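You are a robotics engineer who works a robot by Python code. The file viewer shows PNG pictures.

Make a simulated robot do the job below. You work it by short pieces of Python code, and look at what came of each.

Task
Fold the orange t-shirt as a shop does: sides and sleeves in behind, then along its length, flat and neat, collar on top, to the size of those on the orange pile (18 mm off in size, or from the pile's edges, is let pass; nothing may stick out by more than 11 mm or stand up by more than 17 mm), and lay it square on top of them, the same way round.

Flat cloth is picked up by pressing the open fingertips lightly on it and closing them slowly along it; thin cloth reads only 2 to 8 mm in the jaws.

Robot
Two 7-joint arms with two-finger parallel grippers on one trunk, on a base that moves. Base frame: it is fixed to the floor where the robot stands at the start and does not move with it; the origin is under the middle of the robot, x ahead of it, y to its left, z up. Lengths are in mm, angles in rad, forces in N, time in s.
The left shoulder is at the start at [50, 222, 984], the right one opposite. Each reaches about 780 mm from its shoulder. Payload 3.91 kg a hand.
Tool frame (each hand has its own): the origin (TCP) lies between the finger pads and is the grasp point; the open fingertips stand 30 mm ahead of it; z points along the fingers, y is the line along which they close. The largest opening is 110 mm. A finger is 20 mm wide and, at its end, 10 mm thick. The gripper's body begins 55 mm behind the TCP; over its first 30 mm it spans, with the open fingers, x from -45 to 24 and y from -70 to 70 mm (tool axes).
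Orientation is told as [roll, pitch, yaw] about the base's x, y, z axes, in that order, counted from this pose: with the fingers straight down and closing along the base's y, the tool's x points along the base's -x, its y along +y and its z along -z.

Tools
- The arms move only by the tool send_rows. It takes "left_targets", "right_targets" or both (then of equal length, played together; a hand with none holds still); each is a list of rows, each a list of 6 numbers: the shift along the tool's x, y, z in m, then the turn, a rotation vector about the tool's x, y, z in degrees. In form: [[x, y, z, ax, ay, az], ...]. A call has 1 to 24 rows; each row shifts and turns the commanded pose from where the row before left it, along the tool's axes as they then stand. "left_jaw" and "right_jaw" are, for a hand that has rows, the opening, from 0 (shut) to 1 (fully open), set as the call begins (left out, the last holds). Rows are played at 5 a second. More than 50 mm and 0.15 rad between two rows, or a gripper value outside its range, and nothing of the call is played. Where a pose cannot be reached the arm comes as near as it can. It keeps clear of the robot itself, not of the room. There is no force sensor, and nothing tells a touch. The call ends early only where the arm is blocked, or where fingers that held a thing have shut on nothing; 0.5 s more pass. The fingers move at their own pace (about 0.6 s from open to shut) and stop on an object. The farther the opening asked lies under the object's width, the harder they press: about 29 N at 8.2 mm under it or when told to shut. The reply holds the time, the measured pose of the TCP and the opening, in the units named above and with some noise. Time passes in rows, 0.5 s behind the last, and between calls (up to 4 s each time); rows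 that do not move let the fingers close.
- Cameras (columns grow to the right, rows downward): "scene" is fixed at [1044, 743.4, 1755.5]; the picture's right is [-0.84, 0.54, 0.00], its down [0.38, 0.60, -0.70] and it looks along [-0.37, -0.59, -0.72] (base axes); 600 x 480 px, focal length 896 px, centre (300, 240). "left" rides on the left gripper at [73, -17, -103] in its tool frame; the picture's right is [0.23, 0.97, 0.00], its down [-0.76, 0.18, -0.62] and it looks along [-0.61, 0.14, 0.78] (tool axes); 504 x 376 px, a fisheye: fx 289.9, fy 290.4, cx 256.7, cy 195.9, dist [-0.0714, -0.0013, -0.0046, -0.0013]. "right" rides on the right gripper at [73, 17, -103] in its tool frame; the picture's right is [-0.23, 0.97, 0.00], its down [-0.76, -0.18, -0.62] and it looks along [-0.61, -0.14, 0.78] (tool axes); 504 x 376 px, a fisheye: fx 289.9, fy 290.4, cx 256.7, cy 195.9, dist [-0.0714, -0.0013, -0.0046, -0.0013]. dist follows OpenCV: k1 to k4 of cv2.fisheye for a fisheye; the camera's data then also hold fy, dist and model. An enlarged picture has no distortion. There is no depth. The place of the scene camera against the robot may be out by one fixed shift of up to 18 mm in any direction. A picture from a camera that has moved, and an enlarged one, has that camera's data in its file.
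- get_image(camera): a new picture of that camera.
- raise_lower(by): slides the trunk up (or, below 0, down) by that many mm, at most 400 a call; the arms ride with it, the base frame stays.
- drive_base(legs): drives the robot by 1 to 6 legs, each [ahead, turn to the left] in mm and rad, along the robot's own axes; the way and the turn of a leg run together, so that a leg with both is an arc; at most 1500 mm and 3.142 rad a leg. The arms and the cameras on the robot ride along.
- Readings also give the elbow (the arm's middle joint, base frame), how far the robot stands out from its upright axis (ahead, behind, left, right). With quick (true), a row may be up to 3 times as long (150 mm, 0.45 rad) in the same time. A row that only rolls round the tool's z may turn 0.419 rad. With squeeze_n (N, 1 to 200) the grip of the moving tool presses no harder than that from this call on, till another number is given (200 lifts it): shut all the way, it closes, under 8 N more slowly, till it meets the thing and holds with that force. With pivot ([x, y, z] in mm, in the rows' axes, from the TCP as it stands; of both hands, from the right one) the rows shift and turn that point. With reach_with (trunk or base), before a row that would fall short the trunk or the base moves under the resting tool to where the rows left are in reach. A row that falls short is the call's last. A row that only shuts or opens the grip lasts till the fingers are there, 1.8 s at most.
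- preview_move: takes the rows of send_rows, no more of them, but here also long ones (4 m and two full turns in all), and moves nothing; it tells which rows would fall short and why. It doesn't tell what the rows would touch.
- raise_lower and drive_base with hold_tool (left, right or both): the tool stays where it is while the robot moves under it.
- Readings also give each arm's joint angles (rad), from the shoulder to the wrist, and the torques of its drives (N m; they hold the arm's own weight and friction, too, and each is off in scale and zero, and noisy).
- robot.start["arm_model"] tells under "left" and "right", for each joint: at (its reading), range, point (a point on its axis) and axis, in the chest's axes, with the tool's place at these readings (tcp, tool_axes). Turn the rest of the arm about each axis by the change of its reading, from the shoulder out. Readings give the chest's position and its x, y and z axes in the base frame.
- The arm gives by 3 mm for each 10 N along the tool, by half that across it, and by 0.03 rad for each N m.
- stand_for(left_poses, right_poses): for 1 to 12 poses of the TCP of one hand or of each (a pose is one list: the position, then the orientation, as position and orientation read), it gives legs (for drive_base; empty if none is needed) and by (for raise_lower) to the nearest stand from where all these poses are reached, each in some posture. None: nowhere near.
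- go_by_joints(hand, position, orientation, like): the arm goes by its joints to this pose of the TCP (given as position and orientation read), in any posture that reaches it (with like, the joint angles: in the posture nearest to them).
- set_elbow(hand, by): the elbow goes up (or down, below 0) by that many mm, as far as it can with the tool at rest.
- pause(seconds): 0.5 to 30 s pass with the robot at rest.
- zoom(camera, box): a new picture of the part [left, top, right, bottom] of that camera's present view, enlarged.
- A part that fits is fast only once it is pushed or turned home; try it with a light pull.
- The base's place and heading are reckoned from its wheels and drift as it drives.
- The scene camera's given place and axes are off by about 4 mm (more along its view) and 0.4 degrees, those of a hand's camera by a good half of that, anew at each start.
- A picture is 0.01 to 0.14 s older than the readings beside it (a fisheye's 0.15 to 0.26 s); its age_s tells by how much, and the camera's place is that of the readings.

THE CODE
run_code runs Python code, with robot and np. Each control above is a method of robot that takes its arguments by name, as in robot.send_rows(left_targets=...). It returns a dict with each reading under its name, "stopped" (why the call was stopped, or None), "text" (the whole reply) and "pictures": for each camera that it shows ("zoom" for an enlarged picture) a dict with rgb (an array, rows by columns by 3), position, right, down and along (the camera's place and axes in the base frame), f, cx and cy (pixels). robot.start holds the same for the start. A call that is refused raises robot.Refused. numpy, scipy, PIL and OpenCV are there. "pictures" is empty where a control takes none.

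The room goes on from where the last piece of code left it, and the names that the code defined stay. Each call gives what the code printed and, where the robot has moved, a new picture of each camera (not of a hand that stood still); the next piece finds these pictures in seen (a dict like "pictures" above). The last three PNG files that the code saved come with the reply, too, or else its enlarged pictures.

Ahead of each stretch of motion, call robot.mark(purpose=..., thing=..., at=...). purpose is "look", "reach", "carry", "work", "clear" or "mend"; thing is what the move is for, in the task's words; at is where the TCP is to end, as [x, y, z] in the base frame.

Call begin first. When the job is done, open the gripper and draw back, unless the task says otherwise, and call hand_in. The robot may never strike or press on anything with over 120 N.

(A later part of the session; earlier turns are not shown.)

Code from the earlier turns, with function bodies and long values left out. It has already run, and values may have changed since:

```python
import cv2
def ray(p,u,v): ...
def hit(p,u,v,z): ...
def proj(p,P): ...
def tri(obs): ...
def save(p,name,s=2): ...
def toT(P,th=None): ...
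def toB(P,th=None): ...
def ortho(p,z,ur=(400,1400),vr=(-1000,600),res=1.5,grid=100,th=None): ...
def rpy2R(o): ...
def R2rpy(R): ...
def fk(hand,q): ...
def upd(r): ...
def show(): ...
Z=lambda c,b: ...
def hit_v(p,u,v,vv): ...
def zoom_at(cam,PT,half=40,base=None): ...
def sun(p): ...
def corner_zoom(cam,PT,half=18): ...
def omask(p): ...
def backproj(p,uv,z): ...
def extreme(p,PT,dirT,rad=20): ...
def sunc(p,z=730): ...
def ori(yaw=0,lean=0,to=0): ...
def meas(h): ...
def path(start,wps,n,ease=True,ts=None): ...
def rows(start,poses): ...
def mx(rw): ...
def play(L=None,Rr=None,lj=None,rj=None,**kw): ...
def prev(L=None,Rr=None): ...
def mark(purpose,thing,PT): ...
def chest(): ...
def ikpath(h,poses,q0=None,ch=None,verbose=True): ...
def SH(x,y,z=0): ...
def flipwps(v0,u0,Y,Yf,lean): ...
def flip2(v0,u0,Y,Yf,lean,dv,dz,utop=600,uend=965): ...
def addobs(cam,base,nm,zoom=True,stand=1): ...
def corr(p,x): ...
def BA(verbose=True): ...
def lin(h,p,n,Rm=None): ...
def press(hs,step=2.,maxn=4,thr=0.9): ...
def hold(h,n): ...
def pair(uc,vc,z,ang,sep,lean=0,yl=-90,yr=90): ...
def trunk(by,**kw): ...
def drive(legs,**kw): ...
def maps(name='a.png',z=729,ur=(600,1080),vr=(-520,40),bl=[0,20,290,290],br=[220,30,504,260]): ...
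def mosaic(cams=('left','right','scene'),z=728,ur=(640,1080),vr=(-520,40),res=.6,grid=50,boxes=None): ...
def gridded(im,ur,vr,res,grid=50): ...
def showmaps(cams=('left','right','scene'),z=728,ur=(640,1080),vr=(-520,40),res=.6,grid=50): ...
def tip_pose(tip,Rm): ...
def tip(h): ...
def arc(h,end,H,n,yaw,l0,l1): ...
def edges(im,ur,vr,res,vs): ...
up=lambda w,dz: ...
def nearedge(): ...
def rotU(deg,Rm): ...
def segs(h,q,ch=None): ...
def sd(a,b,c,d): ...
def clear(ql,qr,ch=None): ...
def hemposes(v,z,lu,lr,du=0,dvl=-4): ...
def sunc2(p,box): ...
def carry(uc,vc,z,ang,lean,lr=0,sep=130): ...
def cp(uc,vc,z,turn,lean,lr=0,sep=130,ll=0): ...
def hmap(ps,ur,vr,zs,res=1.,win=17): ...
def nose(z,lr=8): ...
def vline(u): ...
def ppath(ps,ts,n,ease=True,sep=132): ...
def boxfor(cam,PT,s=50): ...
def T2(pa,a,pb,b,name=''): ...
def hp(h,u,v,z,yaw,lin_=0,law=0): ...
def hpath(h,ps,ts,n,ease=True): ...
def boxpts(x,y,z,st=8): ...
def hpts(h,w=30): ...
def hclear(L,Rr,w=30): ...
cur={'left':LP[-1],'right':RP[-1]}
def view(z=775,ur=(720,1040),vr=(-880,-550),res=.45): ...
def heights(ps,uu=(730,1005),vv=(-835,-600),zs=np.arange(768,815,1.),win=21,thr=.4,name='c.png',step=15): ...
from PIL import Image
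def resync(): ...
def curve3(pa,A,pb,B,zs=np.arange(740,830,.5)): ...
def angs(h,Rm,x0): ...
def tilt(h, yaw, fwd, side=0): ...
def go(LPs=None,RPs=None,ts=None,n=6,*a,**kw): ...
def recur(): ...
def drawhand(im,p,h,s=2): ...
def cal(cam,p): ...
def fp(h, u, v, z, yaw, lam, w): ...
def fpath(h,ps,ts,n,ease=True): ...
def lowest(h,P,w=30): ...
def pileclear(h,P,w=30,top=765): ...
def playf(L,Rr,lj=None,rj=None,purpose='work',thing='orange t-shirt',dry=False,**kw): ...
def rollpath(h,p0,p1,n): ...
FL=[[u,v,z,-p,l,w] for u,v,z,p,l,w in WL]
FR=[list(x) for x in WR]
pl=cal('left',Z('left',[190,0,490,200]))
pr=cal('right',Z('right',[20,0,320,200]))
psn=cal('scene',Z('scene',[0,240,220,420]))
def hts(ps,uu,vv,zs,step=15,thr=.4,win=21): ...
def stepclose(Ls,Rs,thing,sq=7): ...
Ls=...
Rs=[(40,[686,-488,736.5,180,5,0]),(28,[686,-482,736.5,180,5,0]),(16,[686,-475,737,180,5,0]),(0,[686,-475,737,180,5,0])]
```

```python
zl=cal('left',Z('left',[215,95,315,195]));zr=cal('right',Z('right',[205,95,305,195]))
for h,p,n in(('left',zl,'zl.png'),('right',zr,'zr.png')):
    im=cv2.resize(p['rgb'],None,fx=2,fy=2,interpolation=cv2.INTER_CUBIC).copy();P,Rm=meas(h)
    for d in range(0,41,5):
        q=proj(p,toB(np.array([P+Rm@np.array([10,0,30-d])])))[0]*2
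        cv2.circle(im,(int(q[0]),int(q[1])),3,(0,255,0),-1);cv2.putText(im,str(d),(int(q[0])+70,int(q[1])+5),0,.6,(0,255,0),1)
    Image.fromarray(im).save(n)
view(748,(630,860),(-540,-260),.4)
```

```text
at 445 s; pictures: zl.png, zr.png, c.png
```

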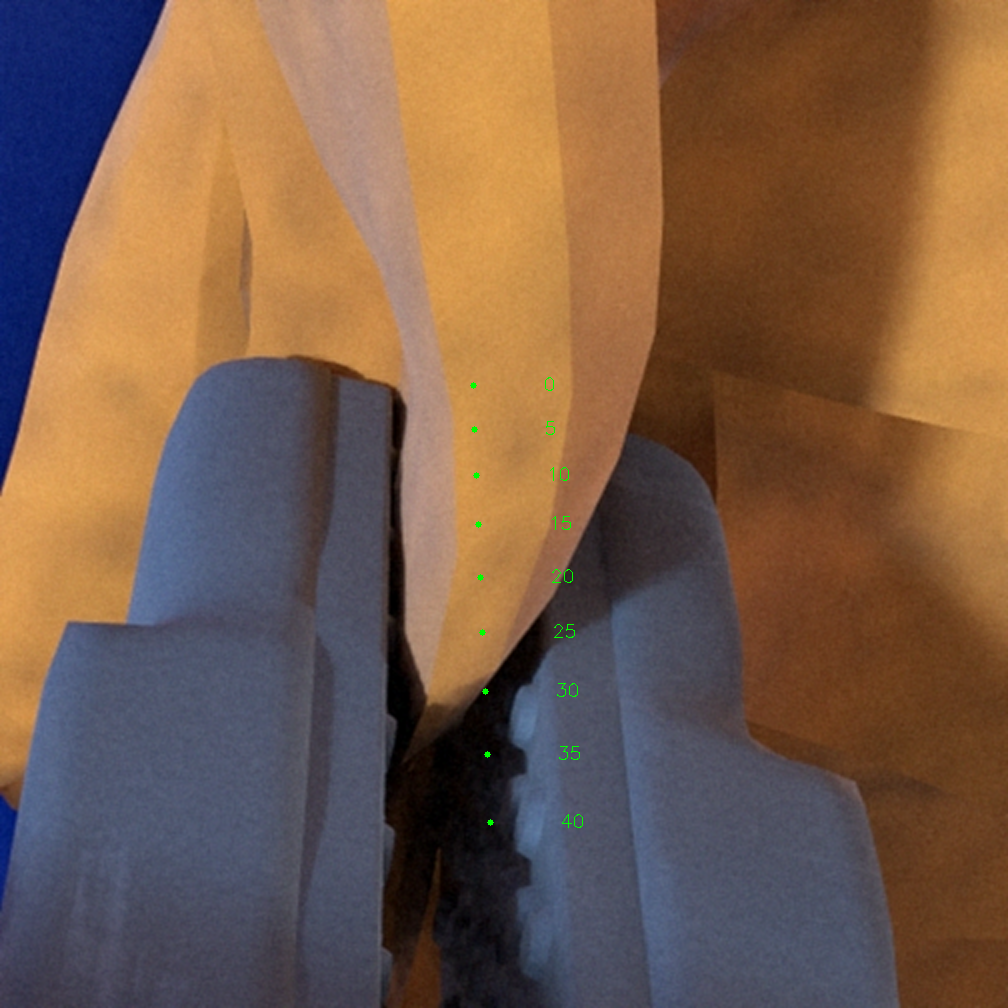

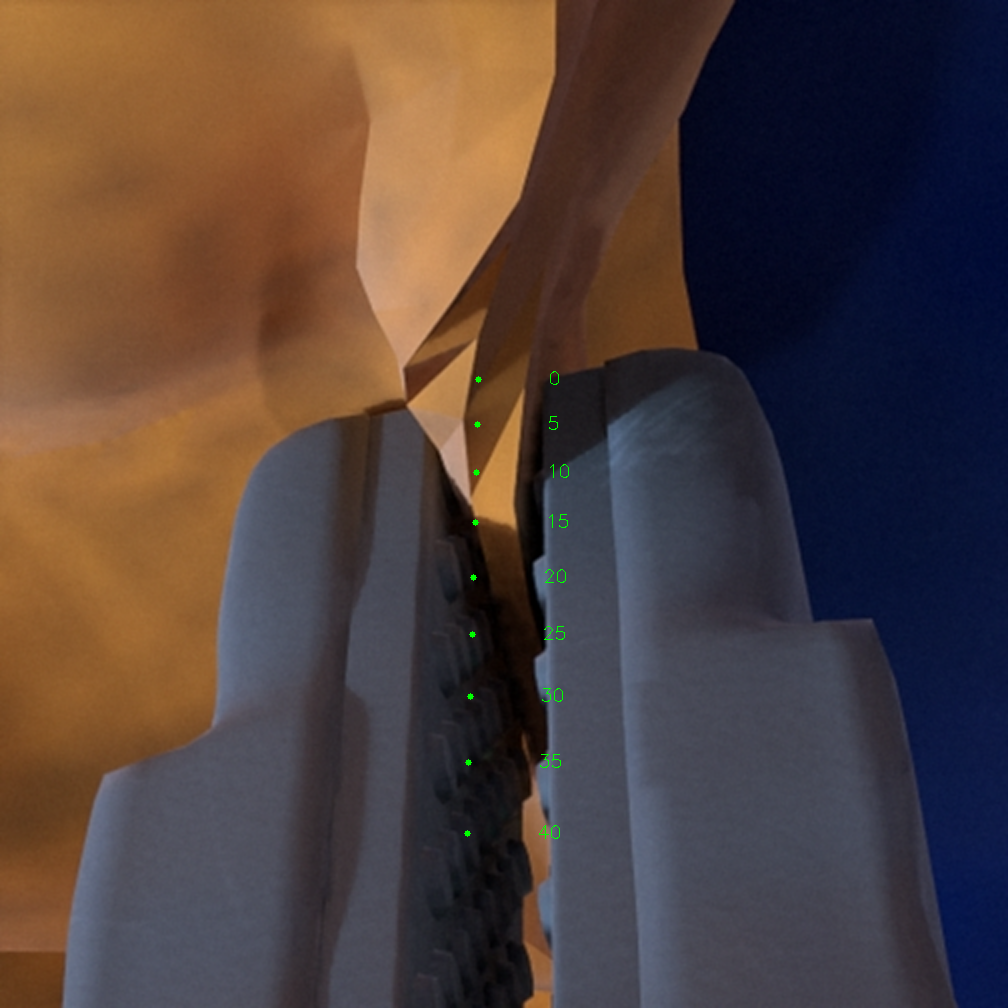

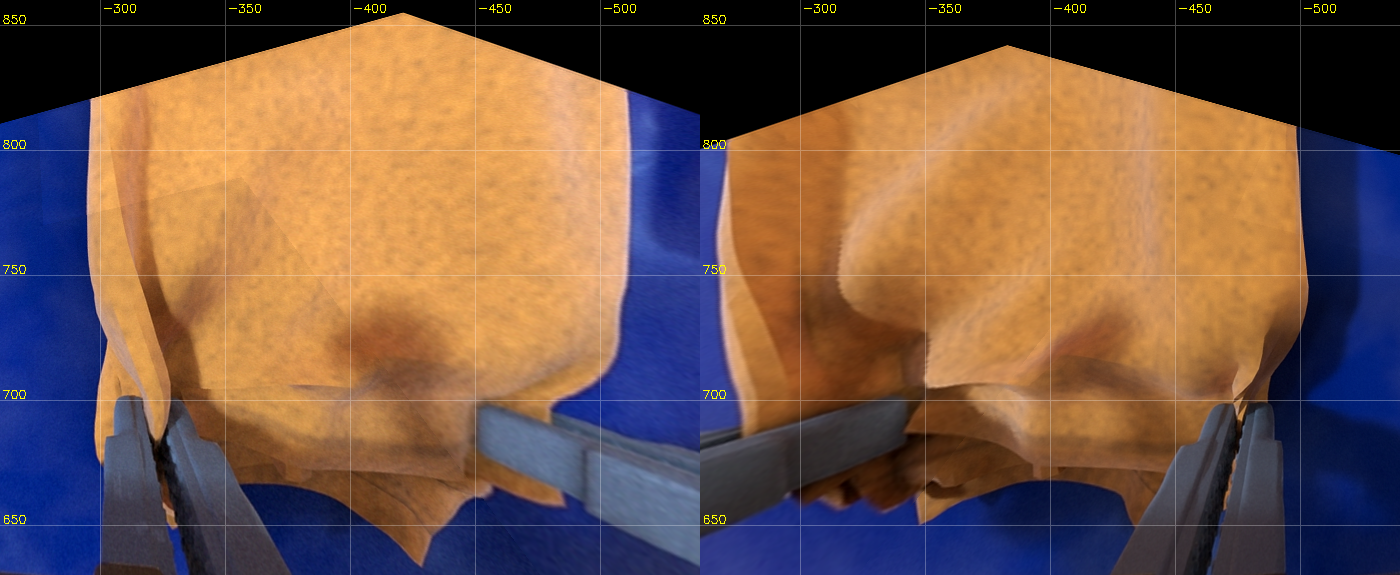

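```python
r=go([[693,-332,765,-180,28,0],[693,-328,746,-180,48,0]],[[684,-470,765,180,28,0],[681,-474,743,180,45,0]],None,9,lj=0,rj=0,purpose='mend',thing='hem half of the orange t-shirt',squeeze_n=12)
save(Z('scene',[0,220,240,420]),'s.png')
view(748,(630,860),(-540,-260),.4)
```

```text
left max step (np.float64(7.7), np.float64(0.111)) right max step (np.float64(8.2), np.float64(0.108)) hand clearance 36
every row is in reach
left T [ 692.6 -304.3  765.6] err [-0.4  1.4 -0.5] ang 0.17 w 5.3 tq [5.46, 6.56, 5.37, 0.96, 0.53, 0.2, 0.01]
right T [ 679.6 -494.9  763.2] err [-1.4  0.3 -1. ] ang 0.16 w 3.6 tq [8.08, 0.09, 7.37, 1.44, 0.0, 0.84, 0.01]
at 448 s; pictures: scene, right, left, s.png, c.png
```

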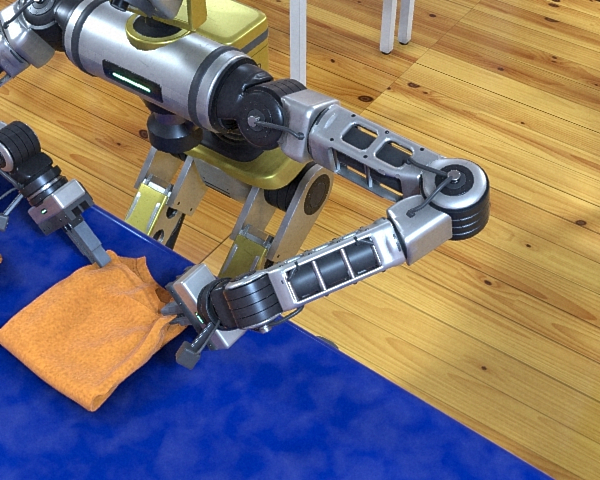

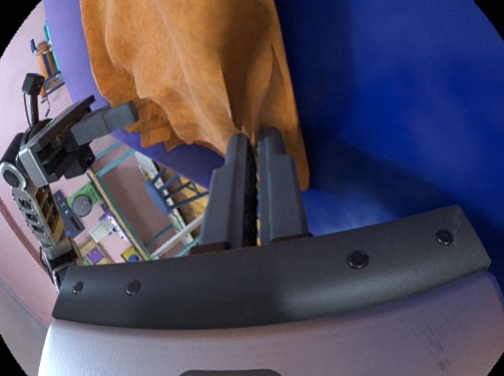

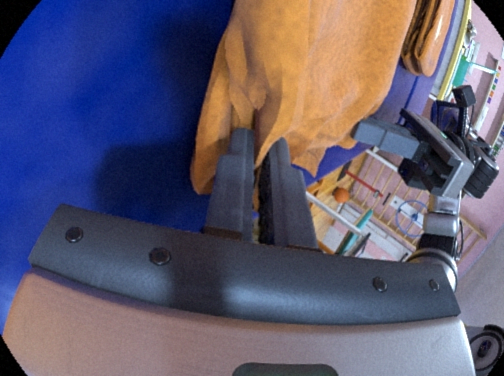

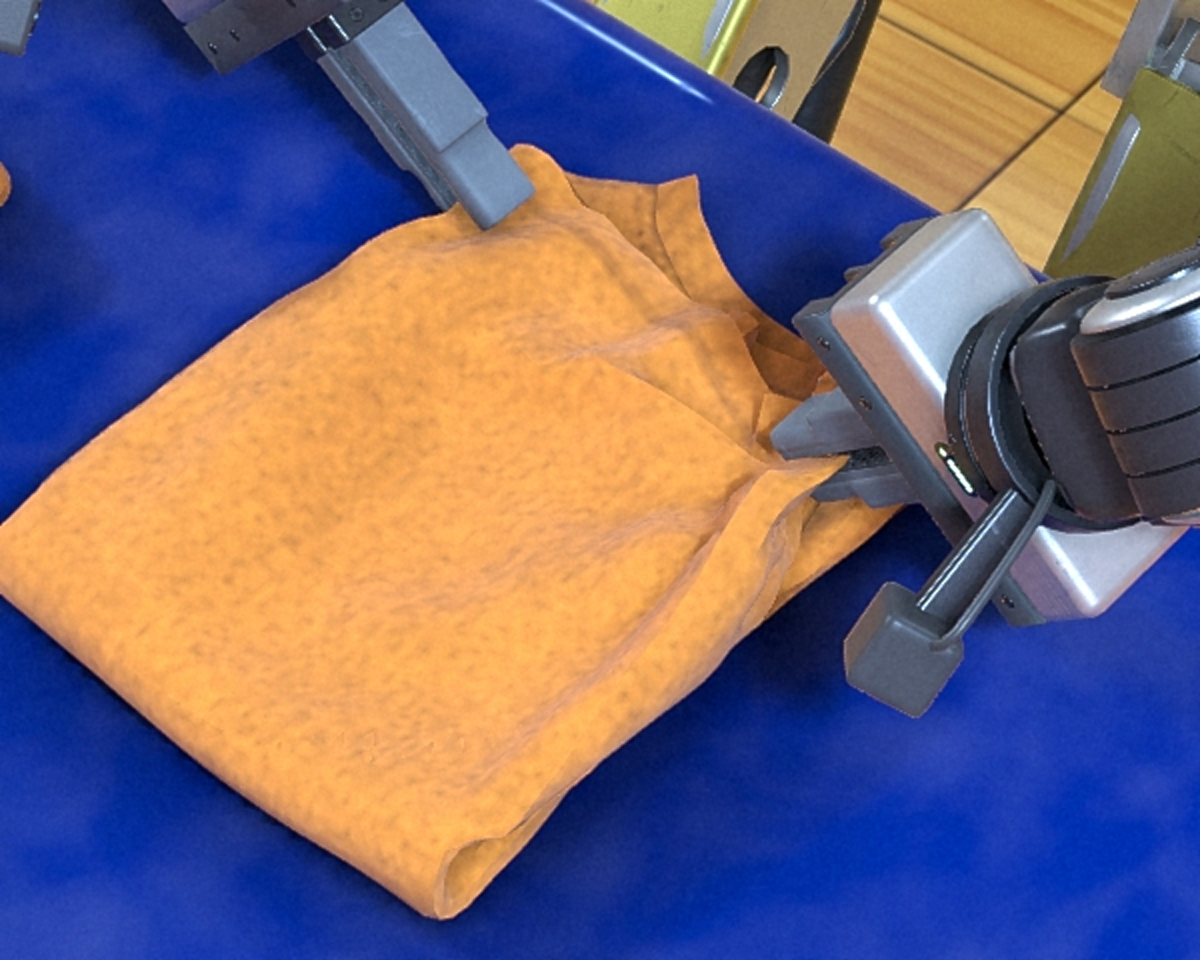

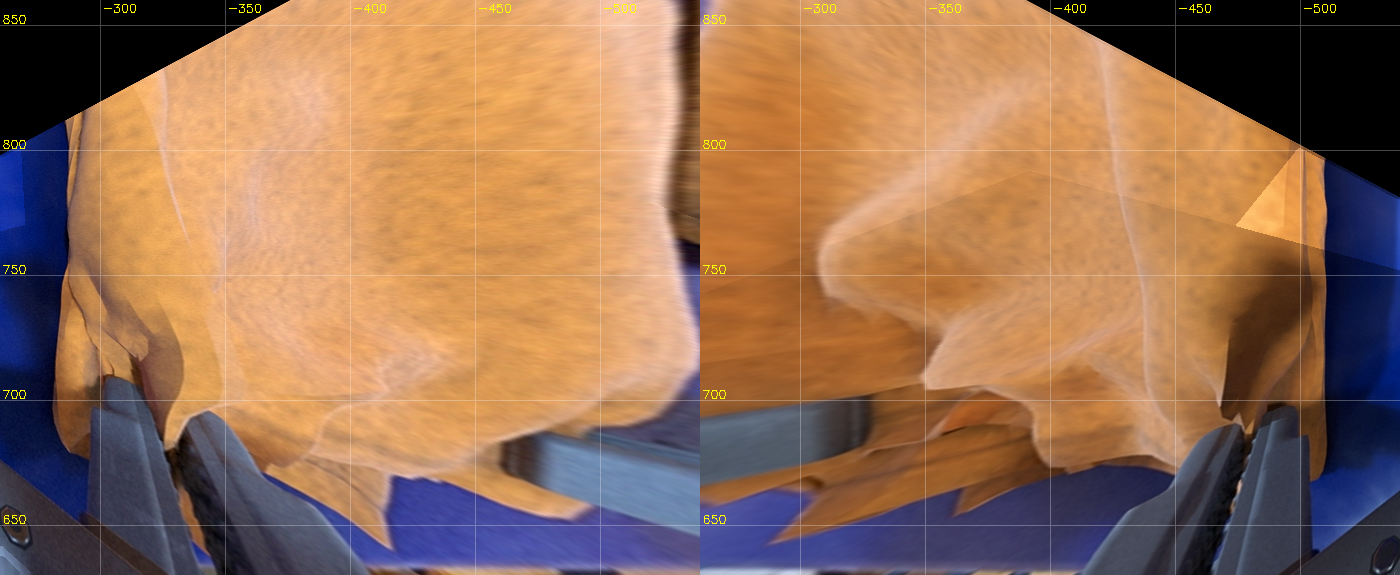

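```python
r=go([[693,-328,746,-180,48,0],[693,-301,770,-180,48,0],[680,-295,800,-150,30,0],[665,-305,805,-95,10,0]],[[681,-474,743,180,45,0],[681,-497,766,180,45,0],[672,-503,800,150,28,0],[660,-490,805,95,10,0]],[0,.7,2.2,4,7],13,lj=14,rj=13,purpose='clear',thing='hem half of the orange t-shirt',quick=True)
ms=showmaps(('left','right','scene'),748,(600,940),(-540,-260),.4,50)
```

```text
left max step (np.float64(10.4), np.float64(0.174)) right max step (np.float64(10.9), np.float64(0.172)) hand clearance 108
every row is in reach
left T [ 664.6 -299.3  833.8] err [-0.4  0.5 -0.7] ang 0.26 w 14.2 tq [4.99, 5.15, 3.98, -1.74, 0.2, 0.07, 0.0]
right T [ 658.3 -494.8  833.8] err [-1.7  0.4 -0.7] ang 0.23 w 13.5 tq [9.58, -0.58, 7.29, -0.4, -0.22, 0.12, -0.01]
at 458 s; pictures: scene, right, left, m_left.png, m_right.png, m_scene.png
```

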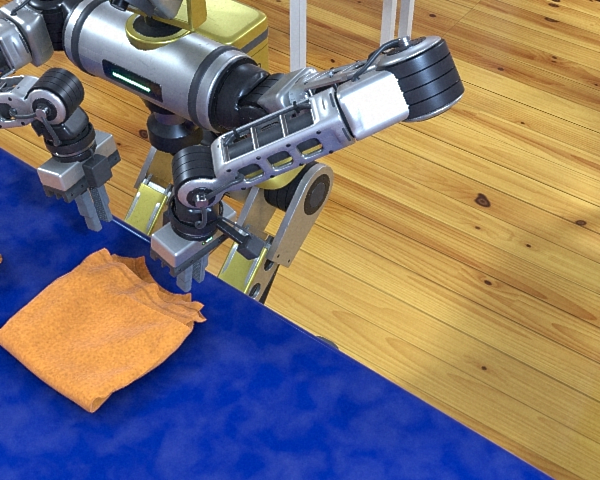

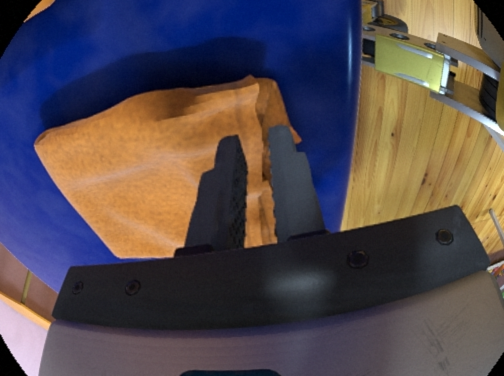

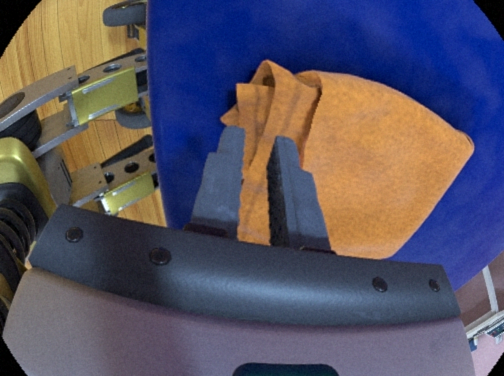

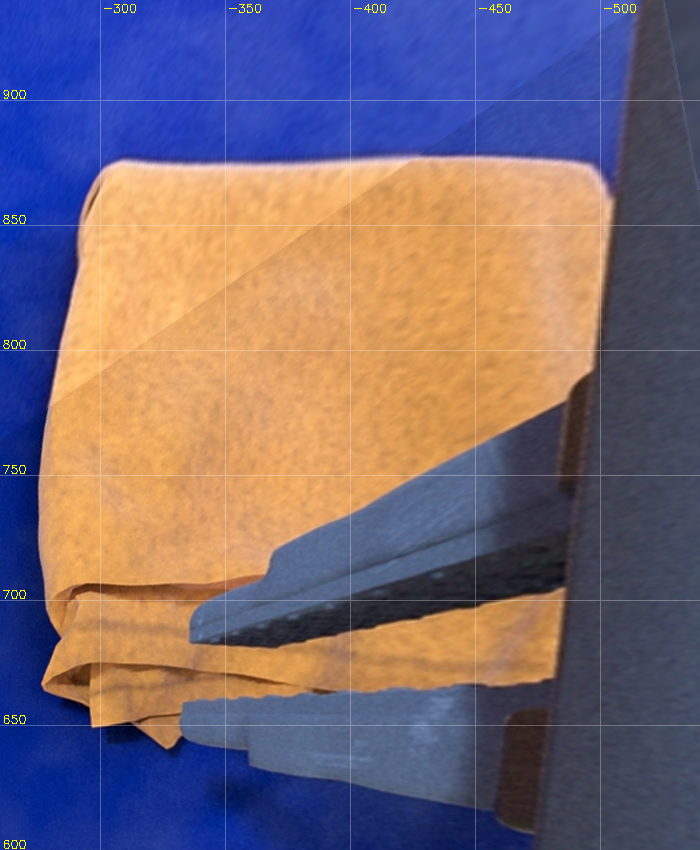

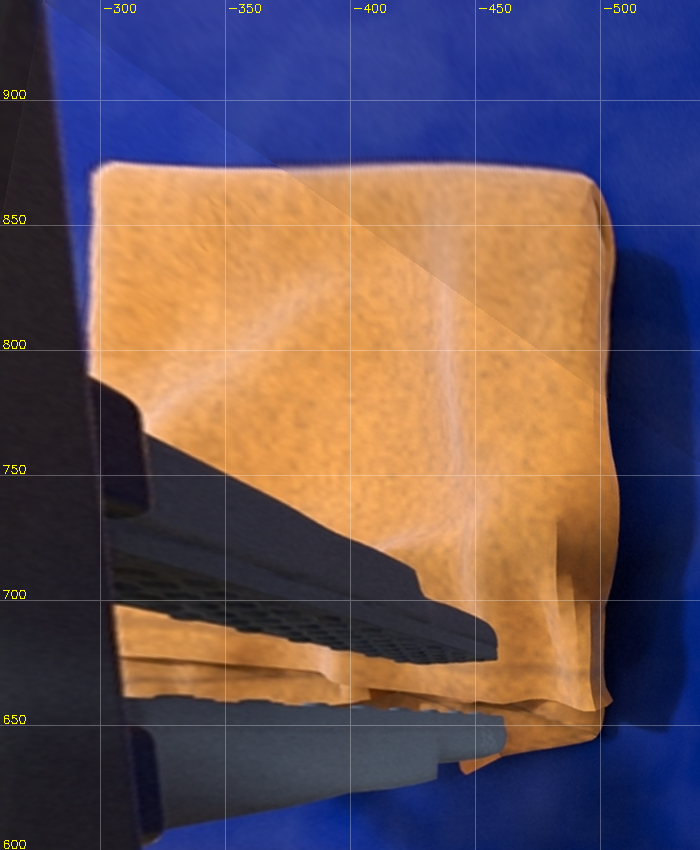

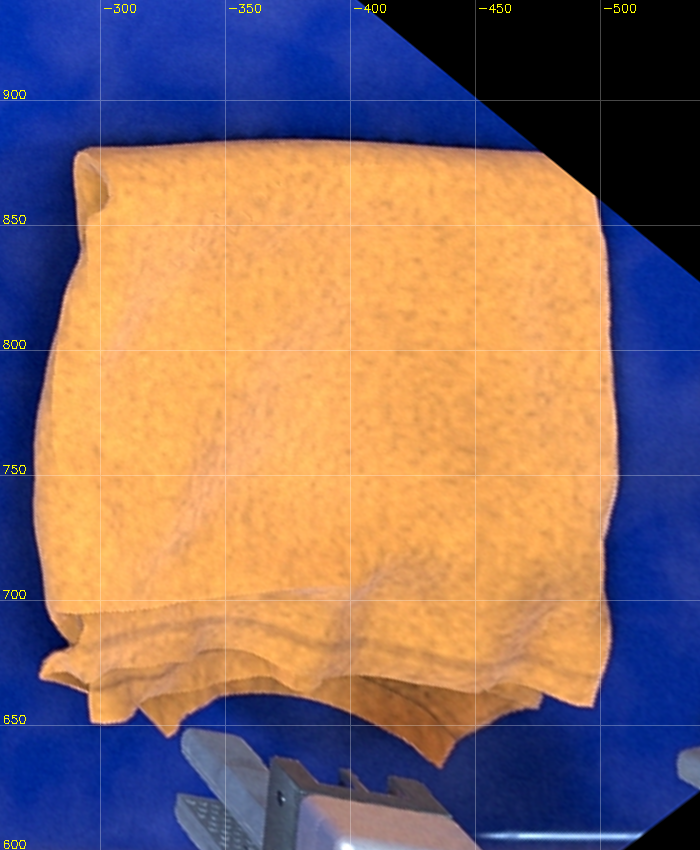

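```python
r=go([[698,-314,770,-90,4,0],[701,-315,737.5,-90,2,0]],None,[0,1.3,2.3],6,lj=30,purpose='mend',thing='pleat in the hem of the orange t-shirt')
if r and not r['stopped']:
    r=go([[689,-315,737.5,-90,2,0],[689,-315,737.5,-90,2,0]],None,[0,2,3],3,lj=54,purpose='mend',thing='pleat in the hem of the orange t-shirt',ease=False)
save(cal('left',Z('left',[130,20,400,250])),'zl.png');save(cal('right',Z('right',[100,110,330,280])),'zr.png')
save(Z('scene',[0,220,240,420]),'s.png')
```

```text
left max step (np.float64(17.5), np.float64(0.051)) hand clearance 95
every row is in reach
left T [ 700.3 -313.3  768.1] err [-0.7  0.6  0.6] ang 0.27 w 30.4 tq [7.28, 3.82, 3.96, -0.99, 0.08, 0.1, -0.01]
left max step (np.float64(8.5), np.float64(0.0)) hand clearance 95
every row is in reach
left T [ 688.4 -313.6  767.1] err [-0.6  0.4 -0.4] ang 0.22 w 54.1 tq [7.55, 3.55, 3.93, -0.73, 0.17, -0.08, 0.0]
at 460 s; pictures: scene, left, zl.png, zr.png, s.png
```

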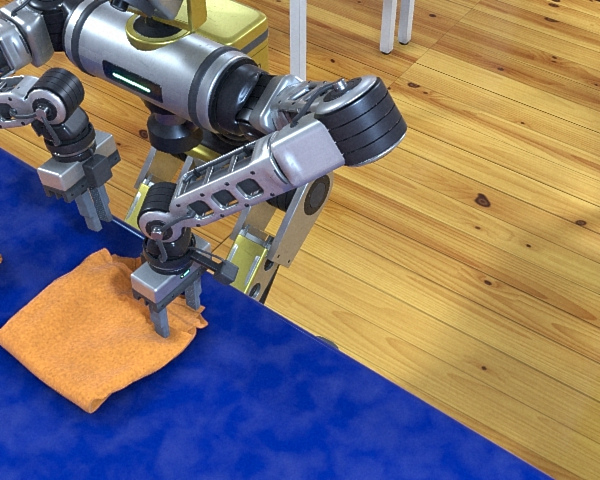

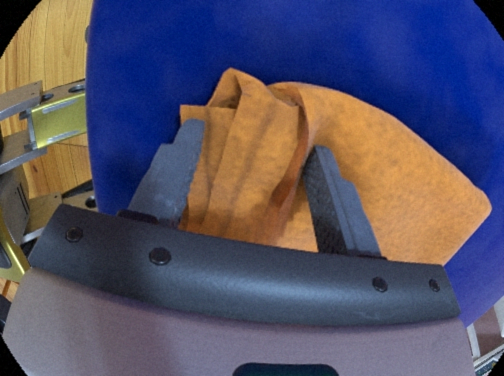

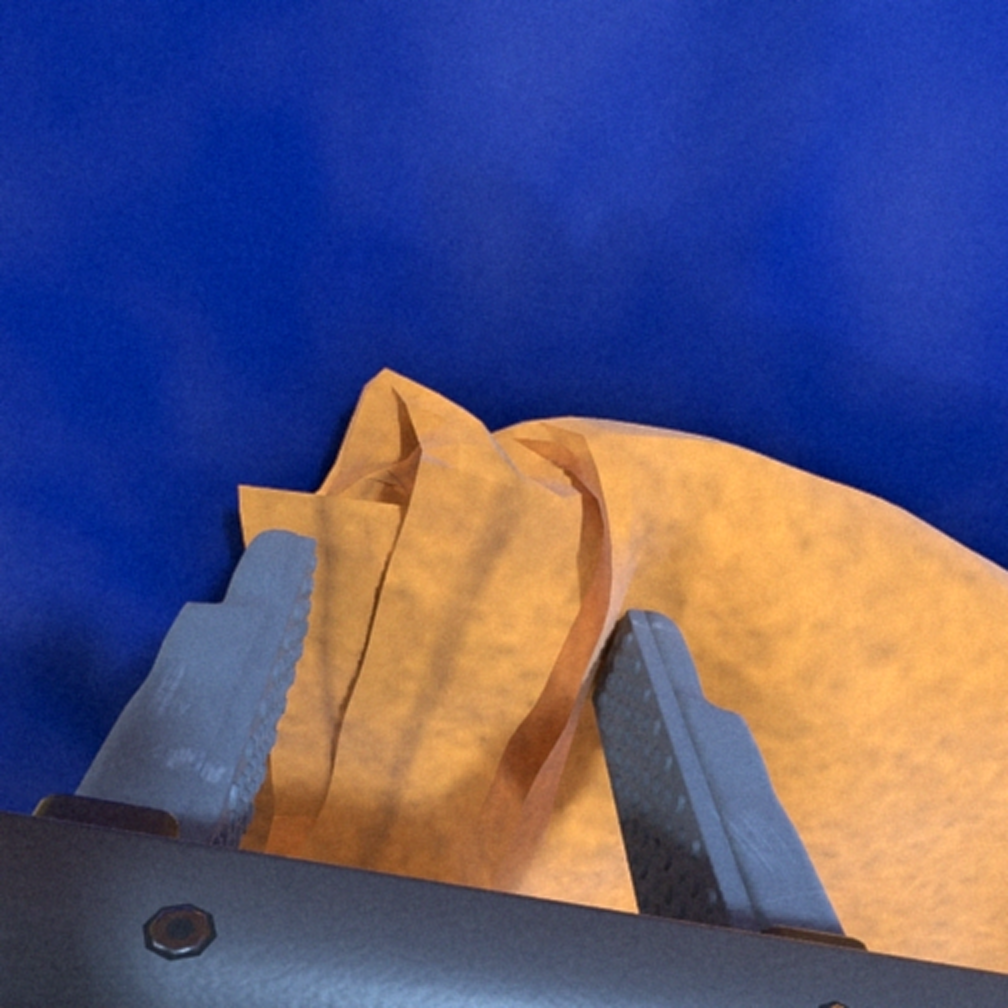

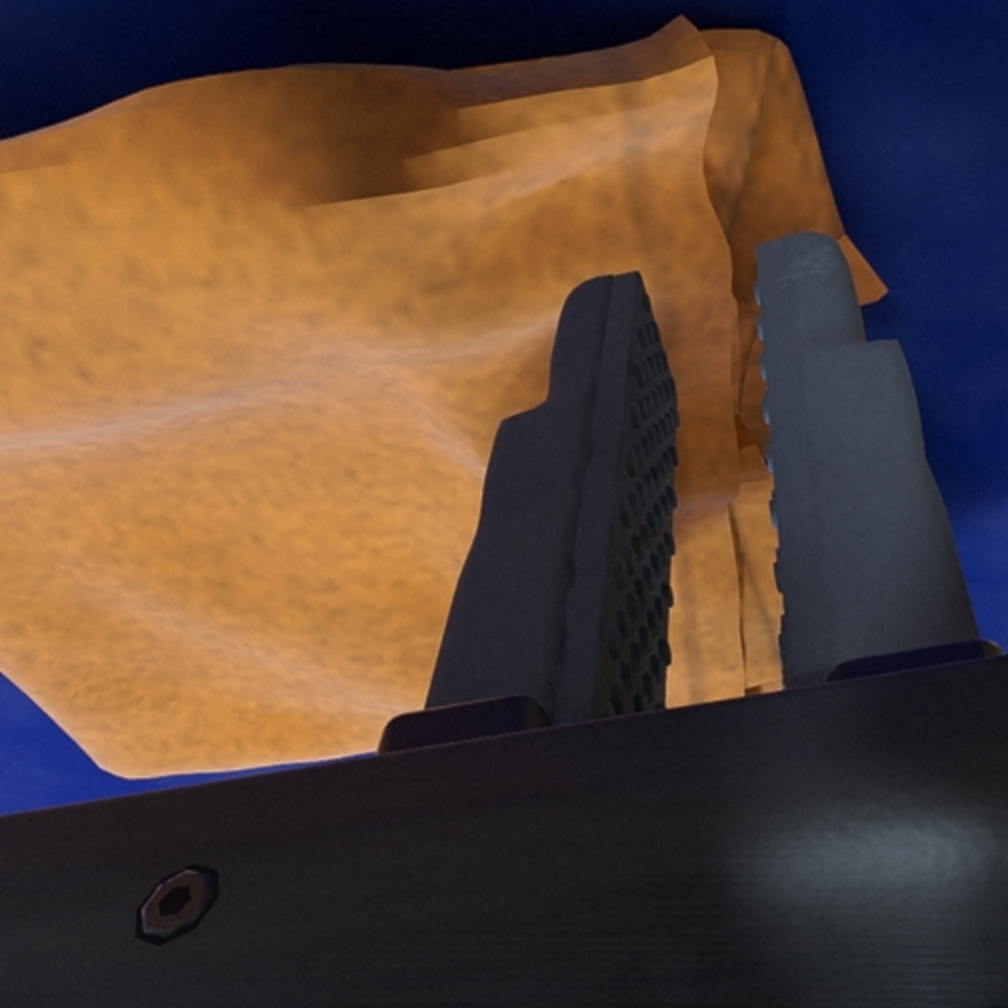

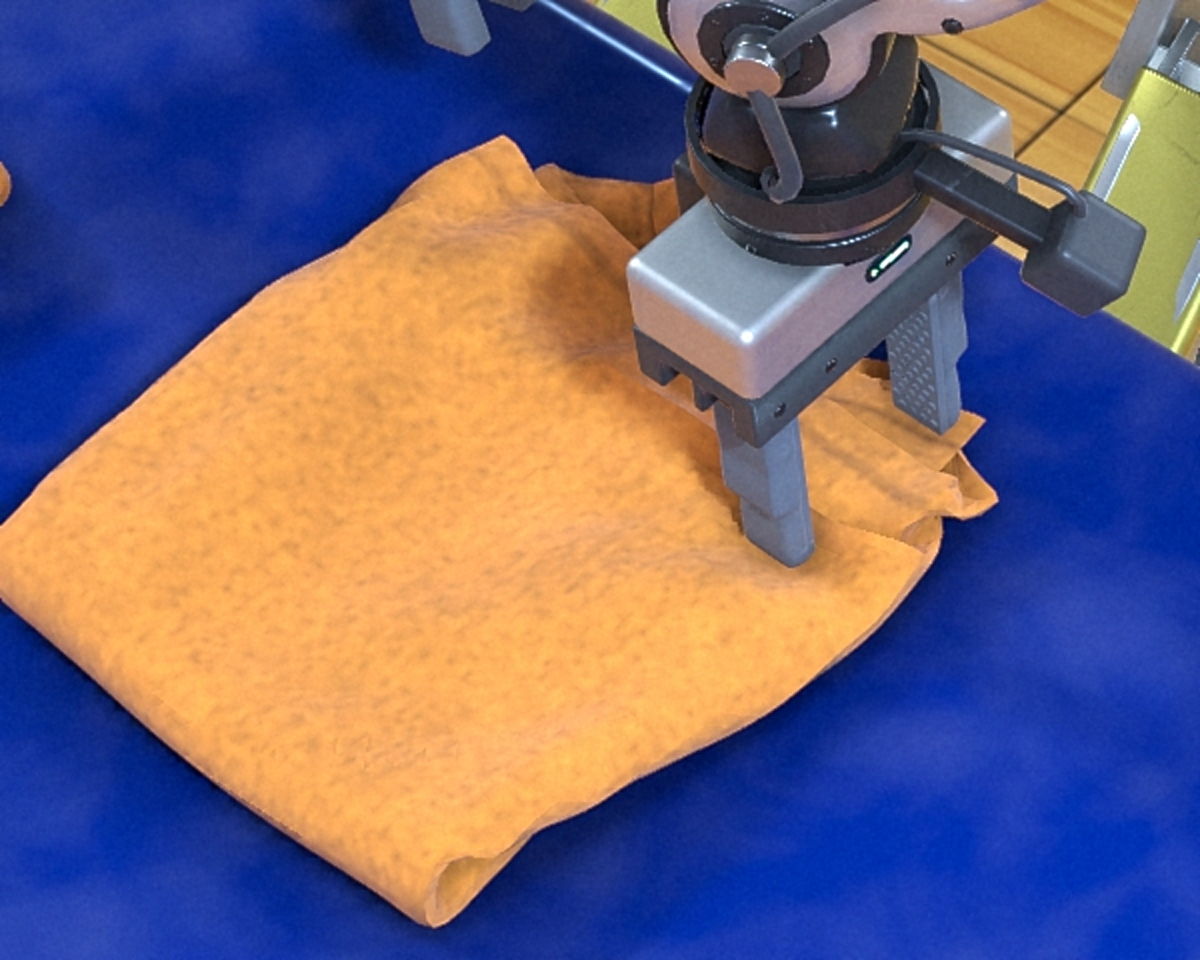

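```python
print(FL); print(FR)
ms=showmaps(('left','right','scene'),735,(590,1150),(-860,-200),.7,50)
```

```text
[[1056, -315, 729.6, 0, 7, 13], [1024, -314, 766, -18, 15, 14], [980, -313, 812, -52, 34, 15], [931, -312.5, 858, -80, 49, 16], [886, -312.5, 882, -90, 54, 17], [838, -313, 869, -100, 51, 16], [786, -314, 826, -125, 41, 15], [738, -315, 782, -160, 31, 14], [715, -316, 750, -178, 26, 13]]
[[1065, -472, 731.6, 0, 7, 28], [1031, -475, 768, 18, 15, 28], [985, -477, 814, 52, 32, 28], [933, -478.5, 860, 80, 45, 28], [886, -478.5, 884, 90, 50, 28], [836, -479, 871, 100, 47, 28], [782, -480, 828, 125, 38, 27], [733, -481, 784, 160, 29, 26], [709, -482, 752, 178, 25, 25]]
at 460 s; pictures: m_left.png, m_right.png, m_scene.png
```

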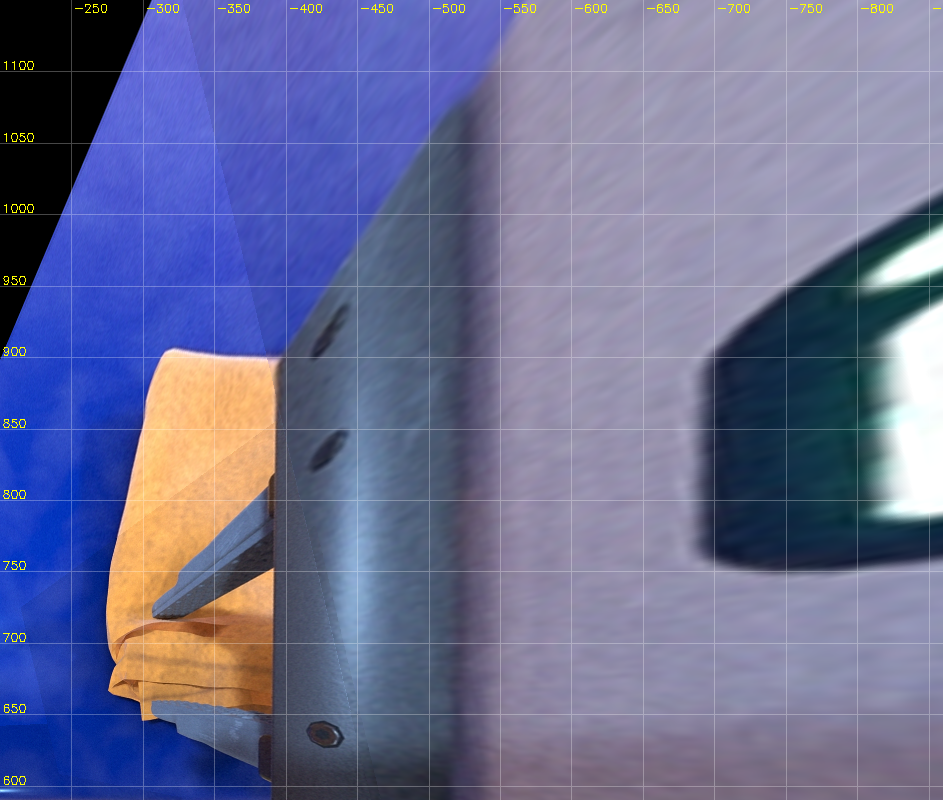

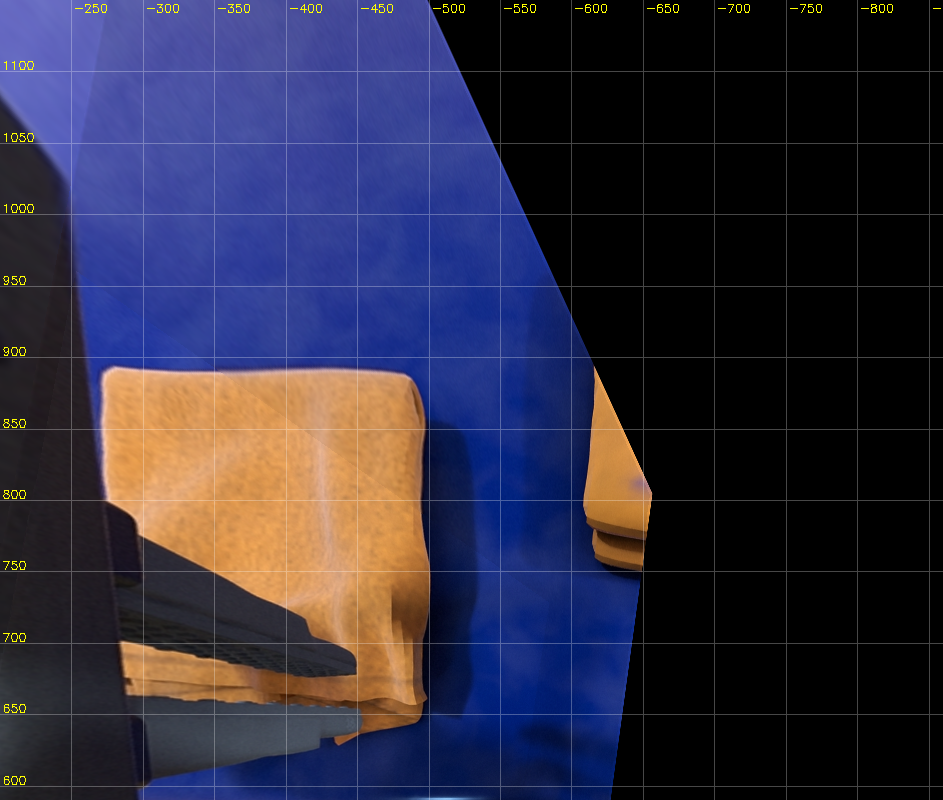

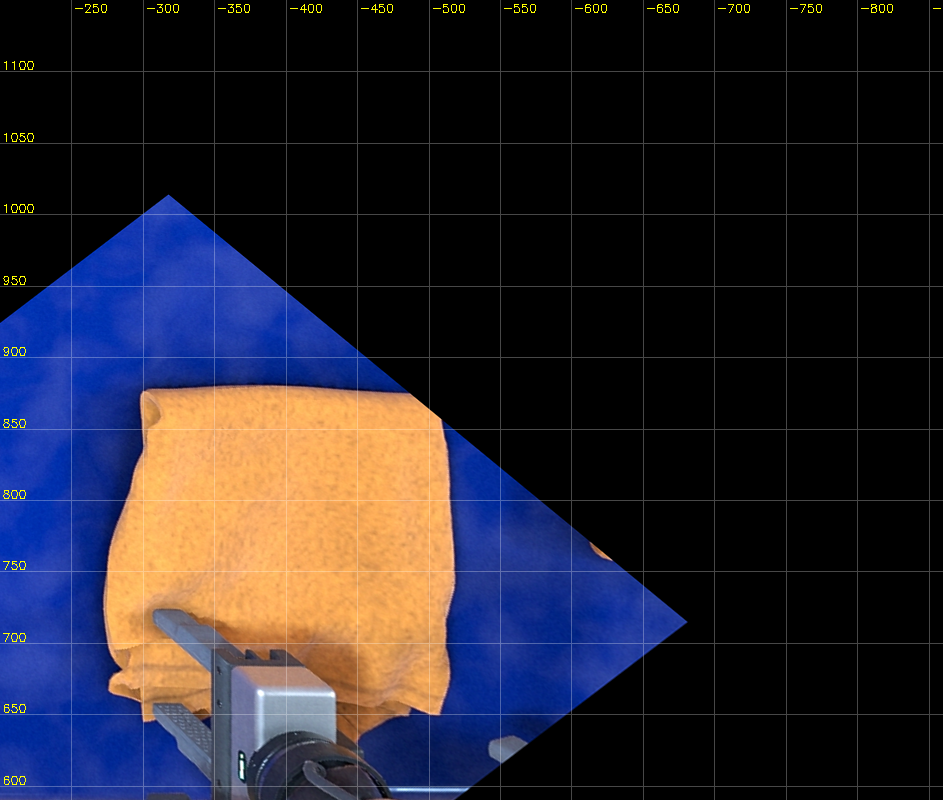

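```python
a=robot.get_image(camera='left')['pictures']['left']['rgb'];b=robot.get_image(camera='right')['pictures']['right']['rgb']
save(np.hstack([a,b]),'a.png',2)
pl=Z('left',[130,90,400,290]);save(pl['rgb'],'b.png',1)
ps=Z('scene',[0,300,240,480]);save(ps['rgb'],'c.png',1)
```

```text
at 460 s; pictures: b.png, c.png
```

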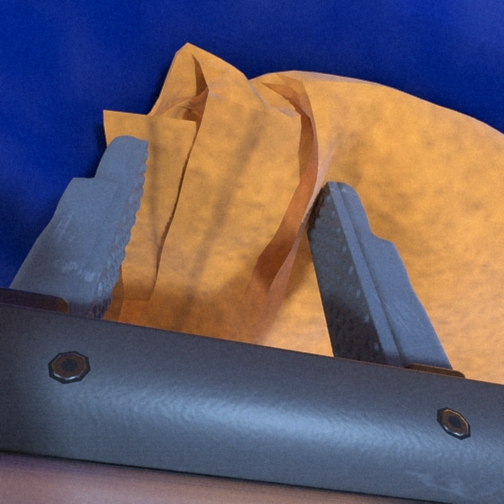

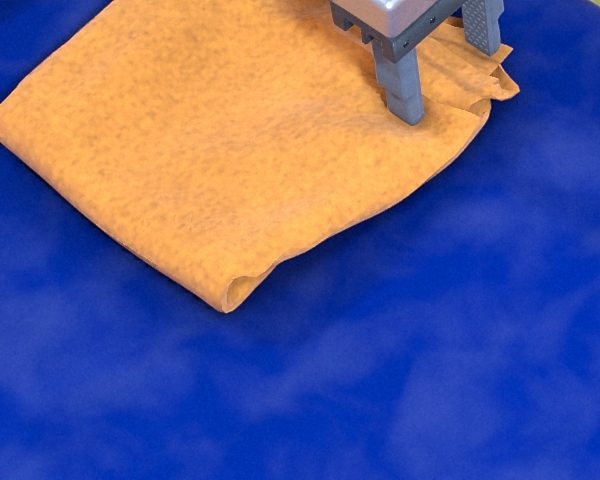

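```python
r=go([[689,-315,760,-92,2,0],[688,-305,782,-135,4,0],[688,-297,782,-180,5,0]],
     [[664,-490,805,105,10,0],[676,-492,798,140,8,0],[688,-494,784,180,5,0]],ts=[0,1,2.2,3.6],n=13,lj=54,rj=42,thing='hem corners of the orange t-shirt')
view(745,(620,900),(-560,-240),.42)
```

```text
left max step (np.float64(5.2), np.float64(0.161)) right max step (np.float64(2.7), np.float64(0.118)) hand clearance 45
every row is in reach
Traceback (most recent call last):
  File "code224", line 1, in <module>
    r=go([[689,-315,760,-92,2,0],[688,-305,782,-135,4,0],[688,-297,782,-180,5,0]],
  File "code171", line 8, in go
    return _go(LPs,RPs,ts,n,*a,**kw)
  File "code97", line 14, in go
    r=play(L,Rr,lj,rj,**kw)
  File "code15", line 38, in play
    r=upd(robot.send_rows(**a))
          ~~~~~~~~~~~~~~~^^^^^
Refused: row 12 steps farther than a row can; nothing moved
at 460 s; pictures: scene
```

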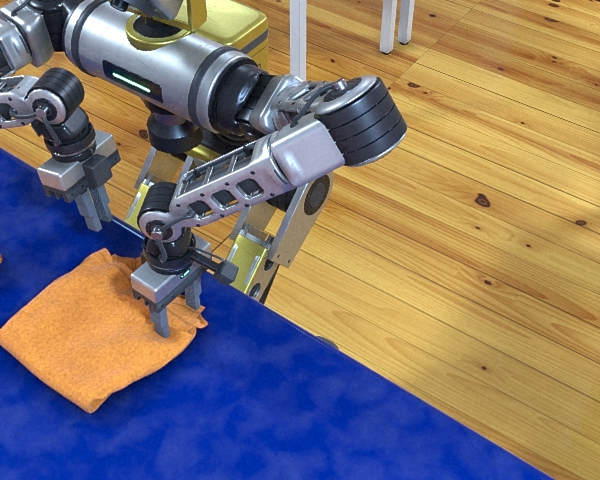

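```python
r=go([[689,-315,762,-100,2,0],[688,-305,780,-138,4,0],[688,-297,782,-180,5,0]],
     [[664,-490,805,110,10,0],[676,-492,798,143,8,0],[688,-494,784,180,5,0]],ts=[0,1,2.2,3.6],n=13,lj=54,rj=42,thing='hem corners of the orange t-shirt')
view(745,(620,900),(-560,-240),.42)
```

```text
left max step (np.float64(4.6), np.float64(0.141)) right max step (np.float64(3.0), np.float64(0.115)) hand clearance 45
every row is in reach
left T [ 687.4 -293.2  811.5] err [-0.6  1.2 -0.4] ang 0.15 w 54.1 tq [7.07, 4.49, 4.94, -1.28, 0.04, 0.09, 0.09]
right T [ 686.4 -496.4  813.5] err [-1.6  0.2 -0.4] ang 0.25 w 42.6 tq [9.66, -0.68, 7.62, -0.17, -0.08, 0.0, 0.03]
at 465 s; pictures: scene, right, left, c.png
```

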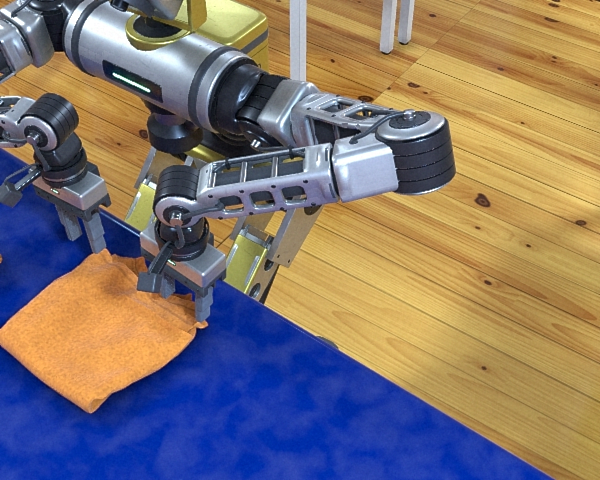

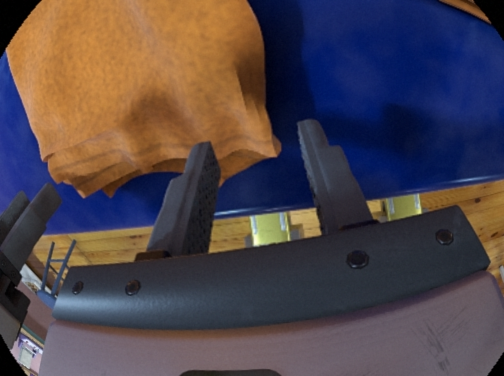

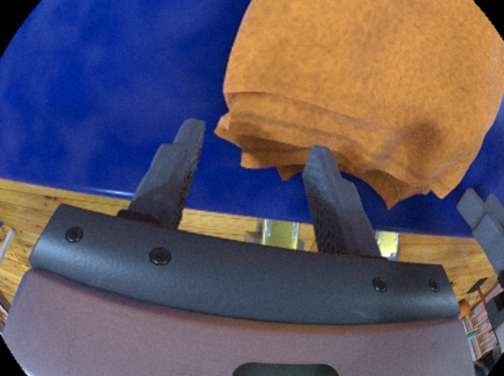

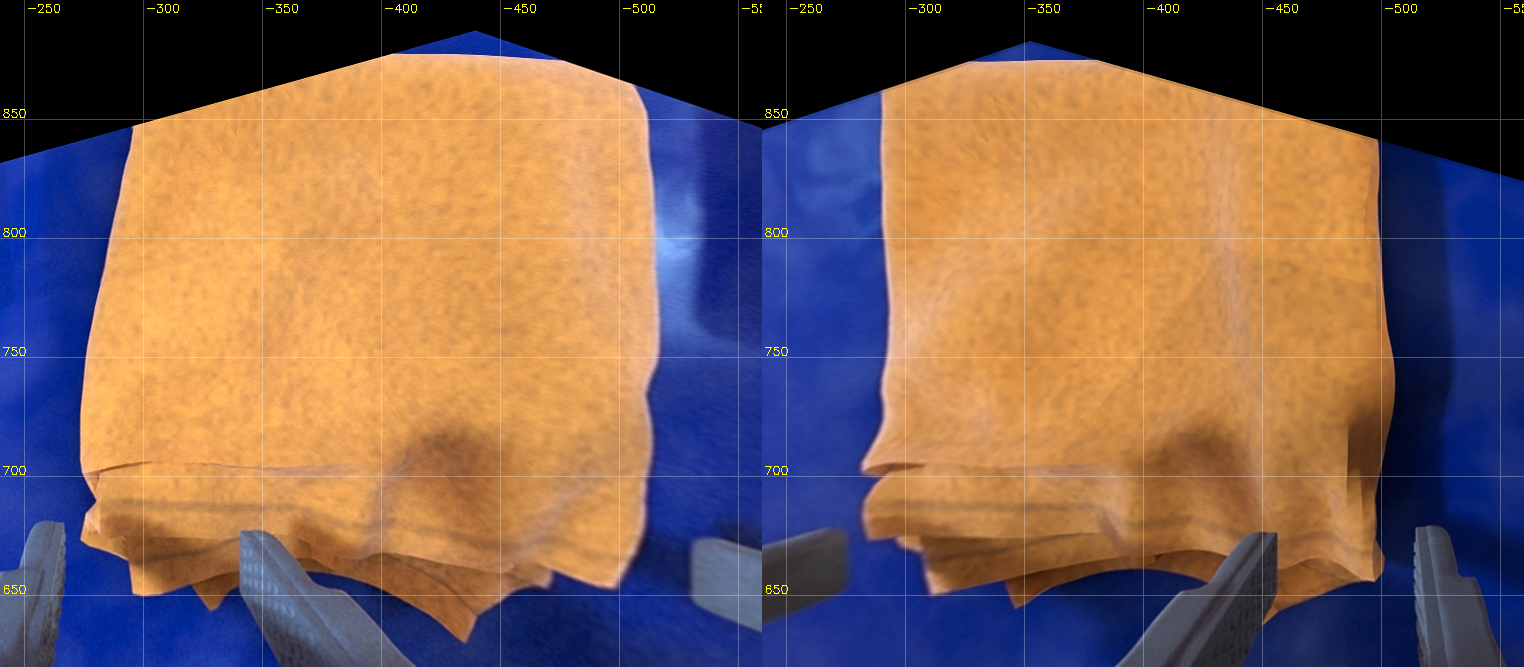

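```python
pl=cal('left',Z('left',[190,0,504,240]));pr=cal('right',Z('right',[0,0,320,240]))
hm,cs=hts([pl,pr],(660,800),(-520,-265),np.arange(724,770,1.),step=12)
a=Z('left',[170,40,350,220])['rgb'];b=Z('right',[150,30,330,210])['rgb'];save(np.hstack([a,b]),'b.png',1.4)
```

```text
-275  -287  -299  -311  -323  -335  -347  -359  -371  -383  -395  -407  -419  -431  -443  -455  -467  -479  -491  -503  -515
790     0   740   742     0     0     0   745     0   742   740   739   739     0     0     0   761   760   759   754   755   765
778   765   737     0     0     0     0   726     0   742   740   739   739   739   733     0   761   761   760   754   754   764
766   735   735     0     0     0   749     0     0     0   739   738   738   739     0     0     0   761   760   754   754   754
754   734   734     0     0   750     0     0     0     0   738   738   738   739     0     0     0   761   761   754   753   753
742   734   734     0     0     0     0     0   741   740   738   738   738   738   742     0     0   762     0   751   750     0
730   734   734     0     0   743     0   744   742   741   740   739   750   750     0     0     0   762   761   761   749   749
718   734   734     0   741   757   761   744   743     0   741   740   747   746   748     0   759     0   761   761   752   752
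706     0   741   741   741   761   751   756   760   746   747   748   747   747   743     0     0     0   761   761   753   752
694     0   742   741   741   741   739   737   738   737     0   743     0     0     0     0     0   753   760   753   753     0
682   741   742   738   739   738   737   733   733   734   736   742   743   736     0     0     0     0     0   753   753   756
670   729   731   724   738   737   735   733   730   730   739   739   735   734   736     0     0     0     0     0     0   756
at 465 s; pictures: b.png
```

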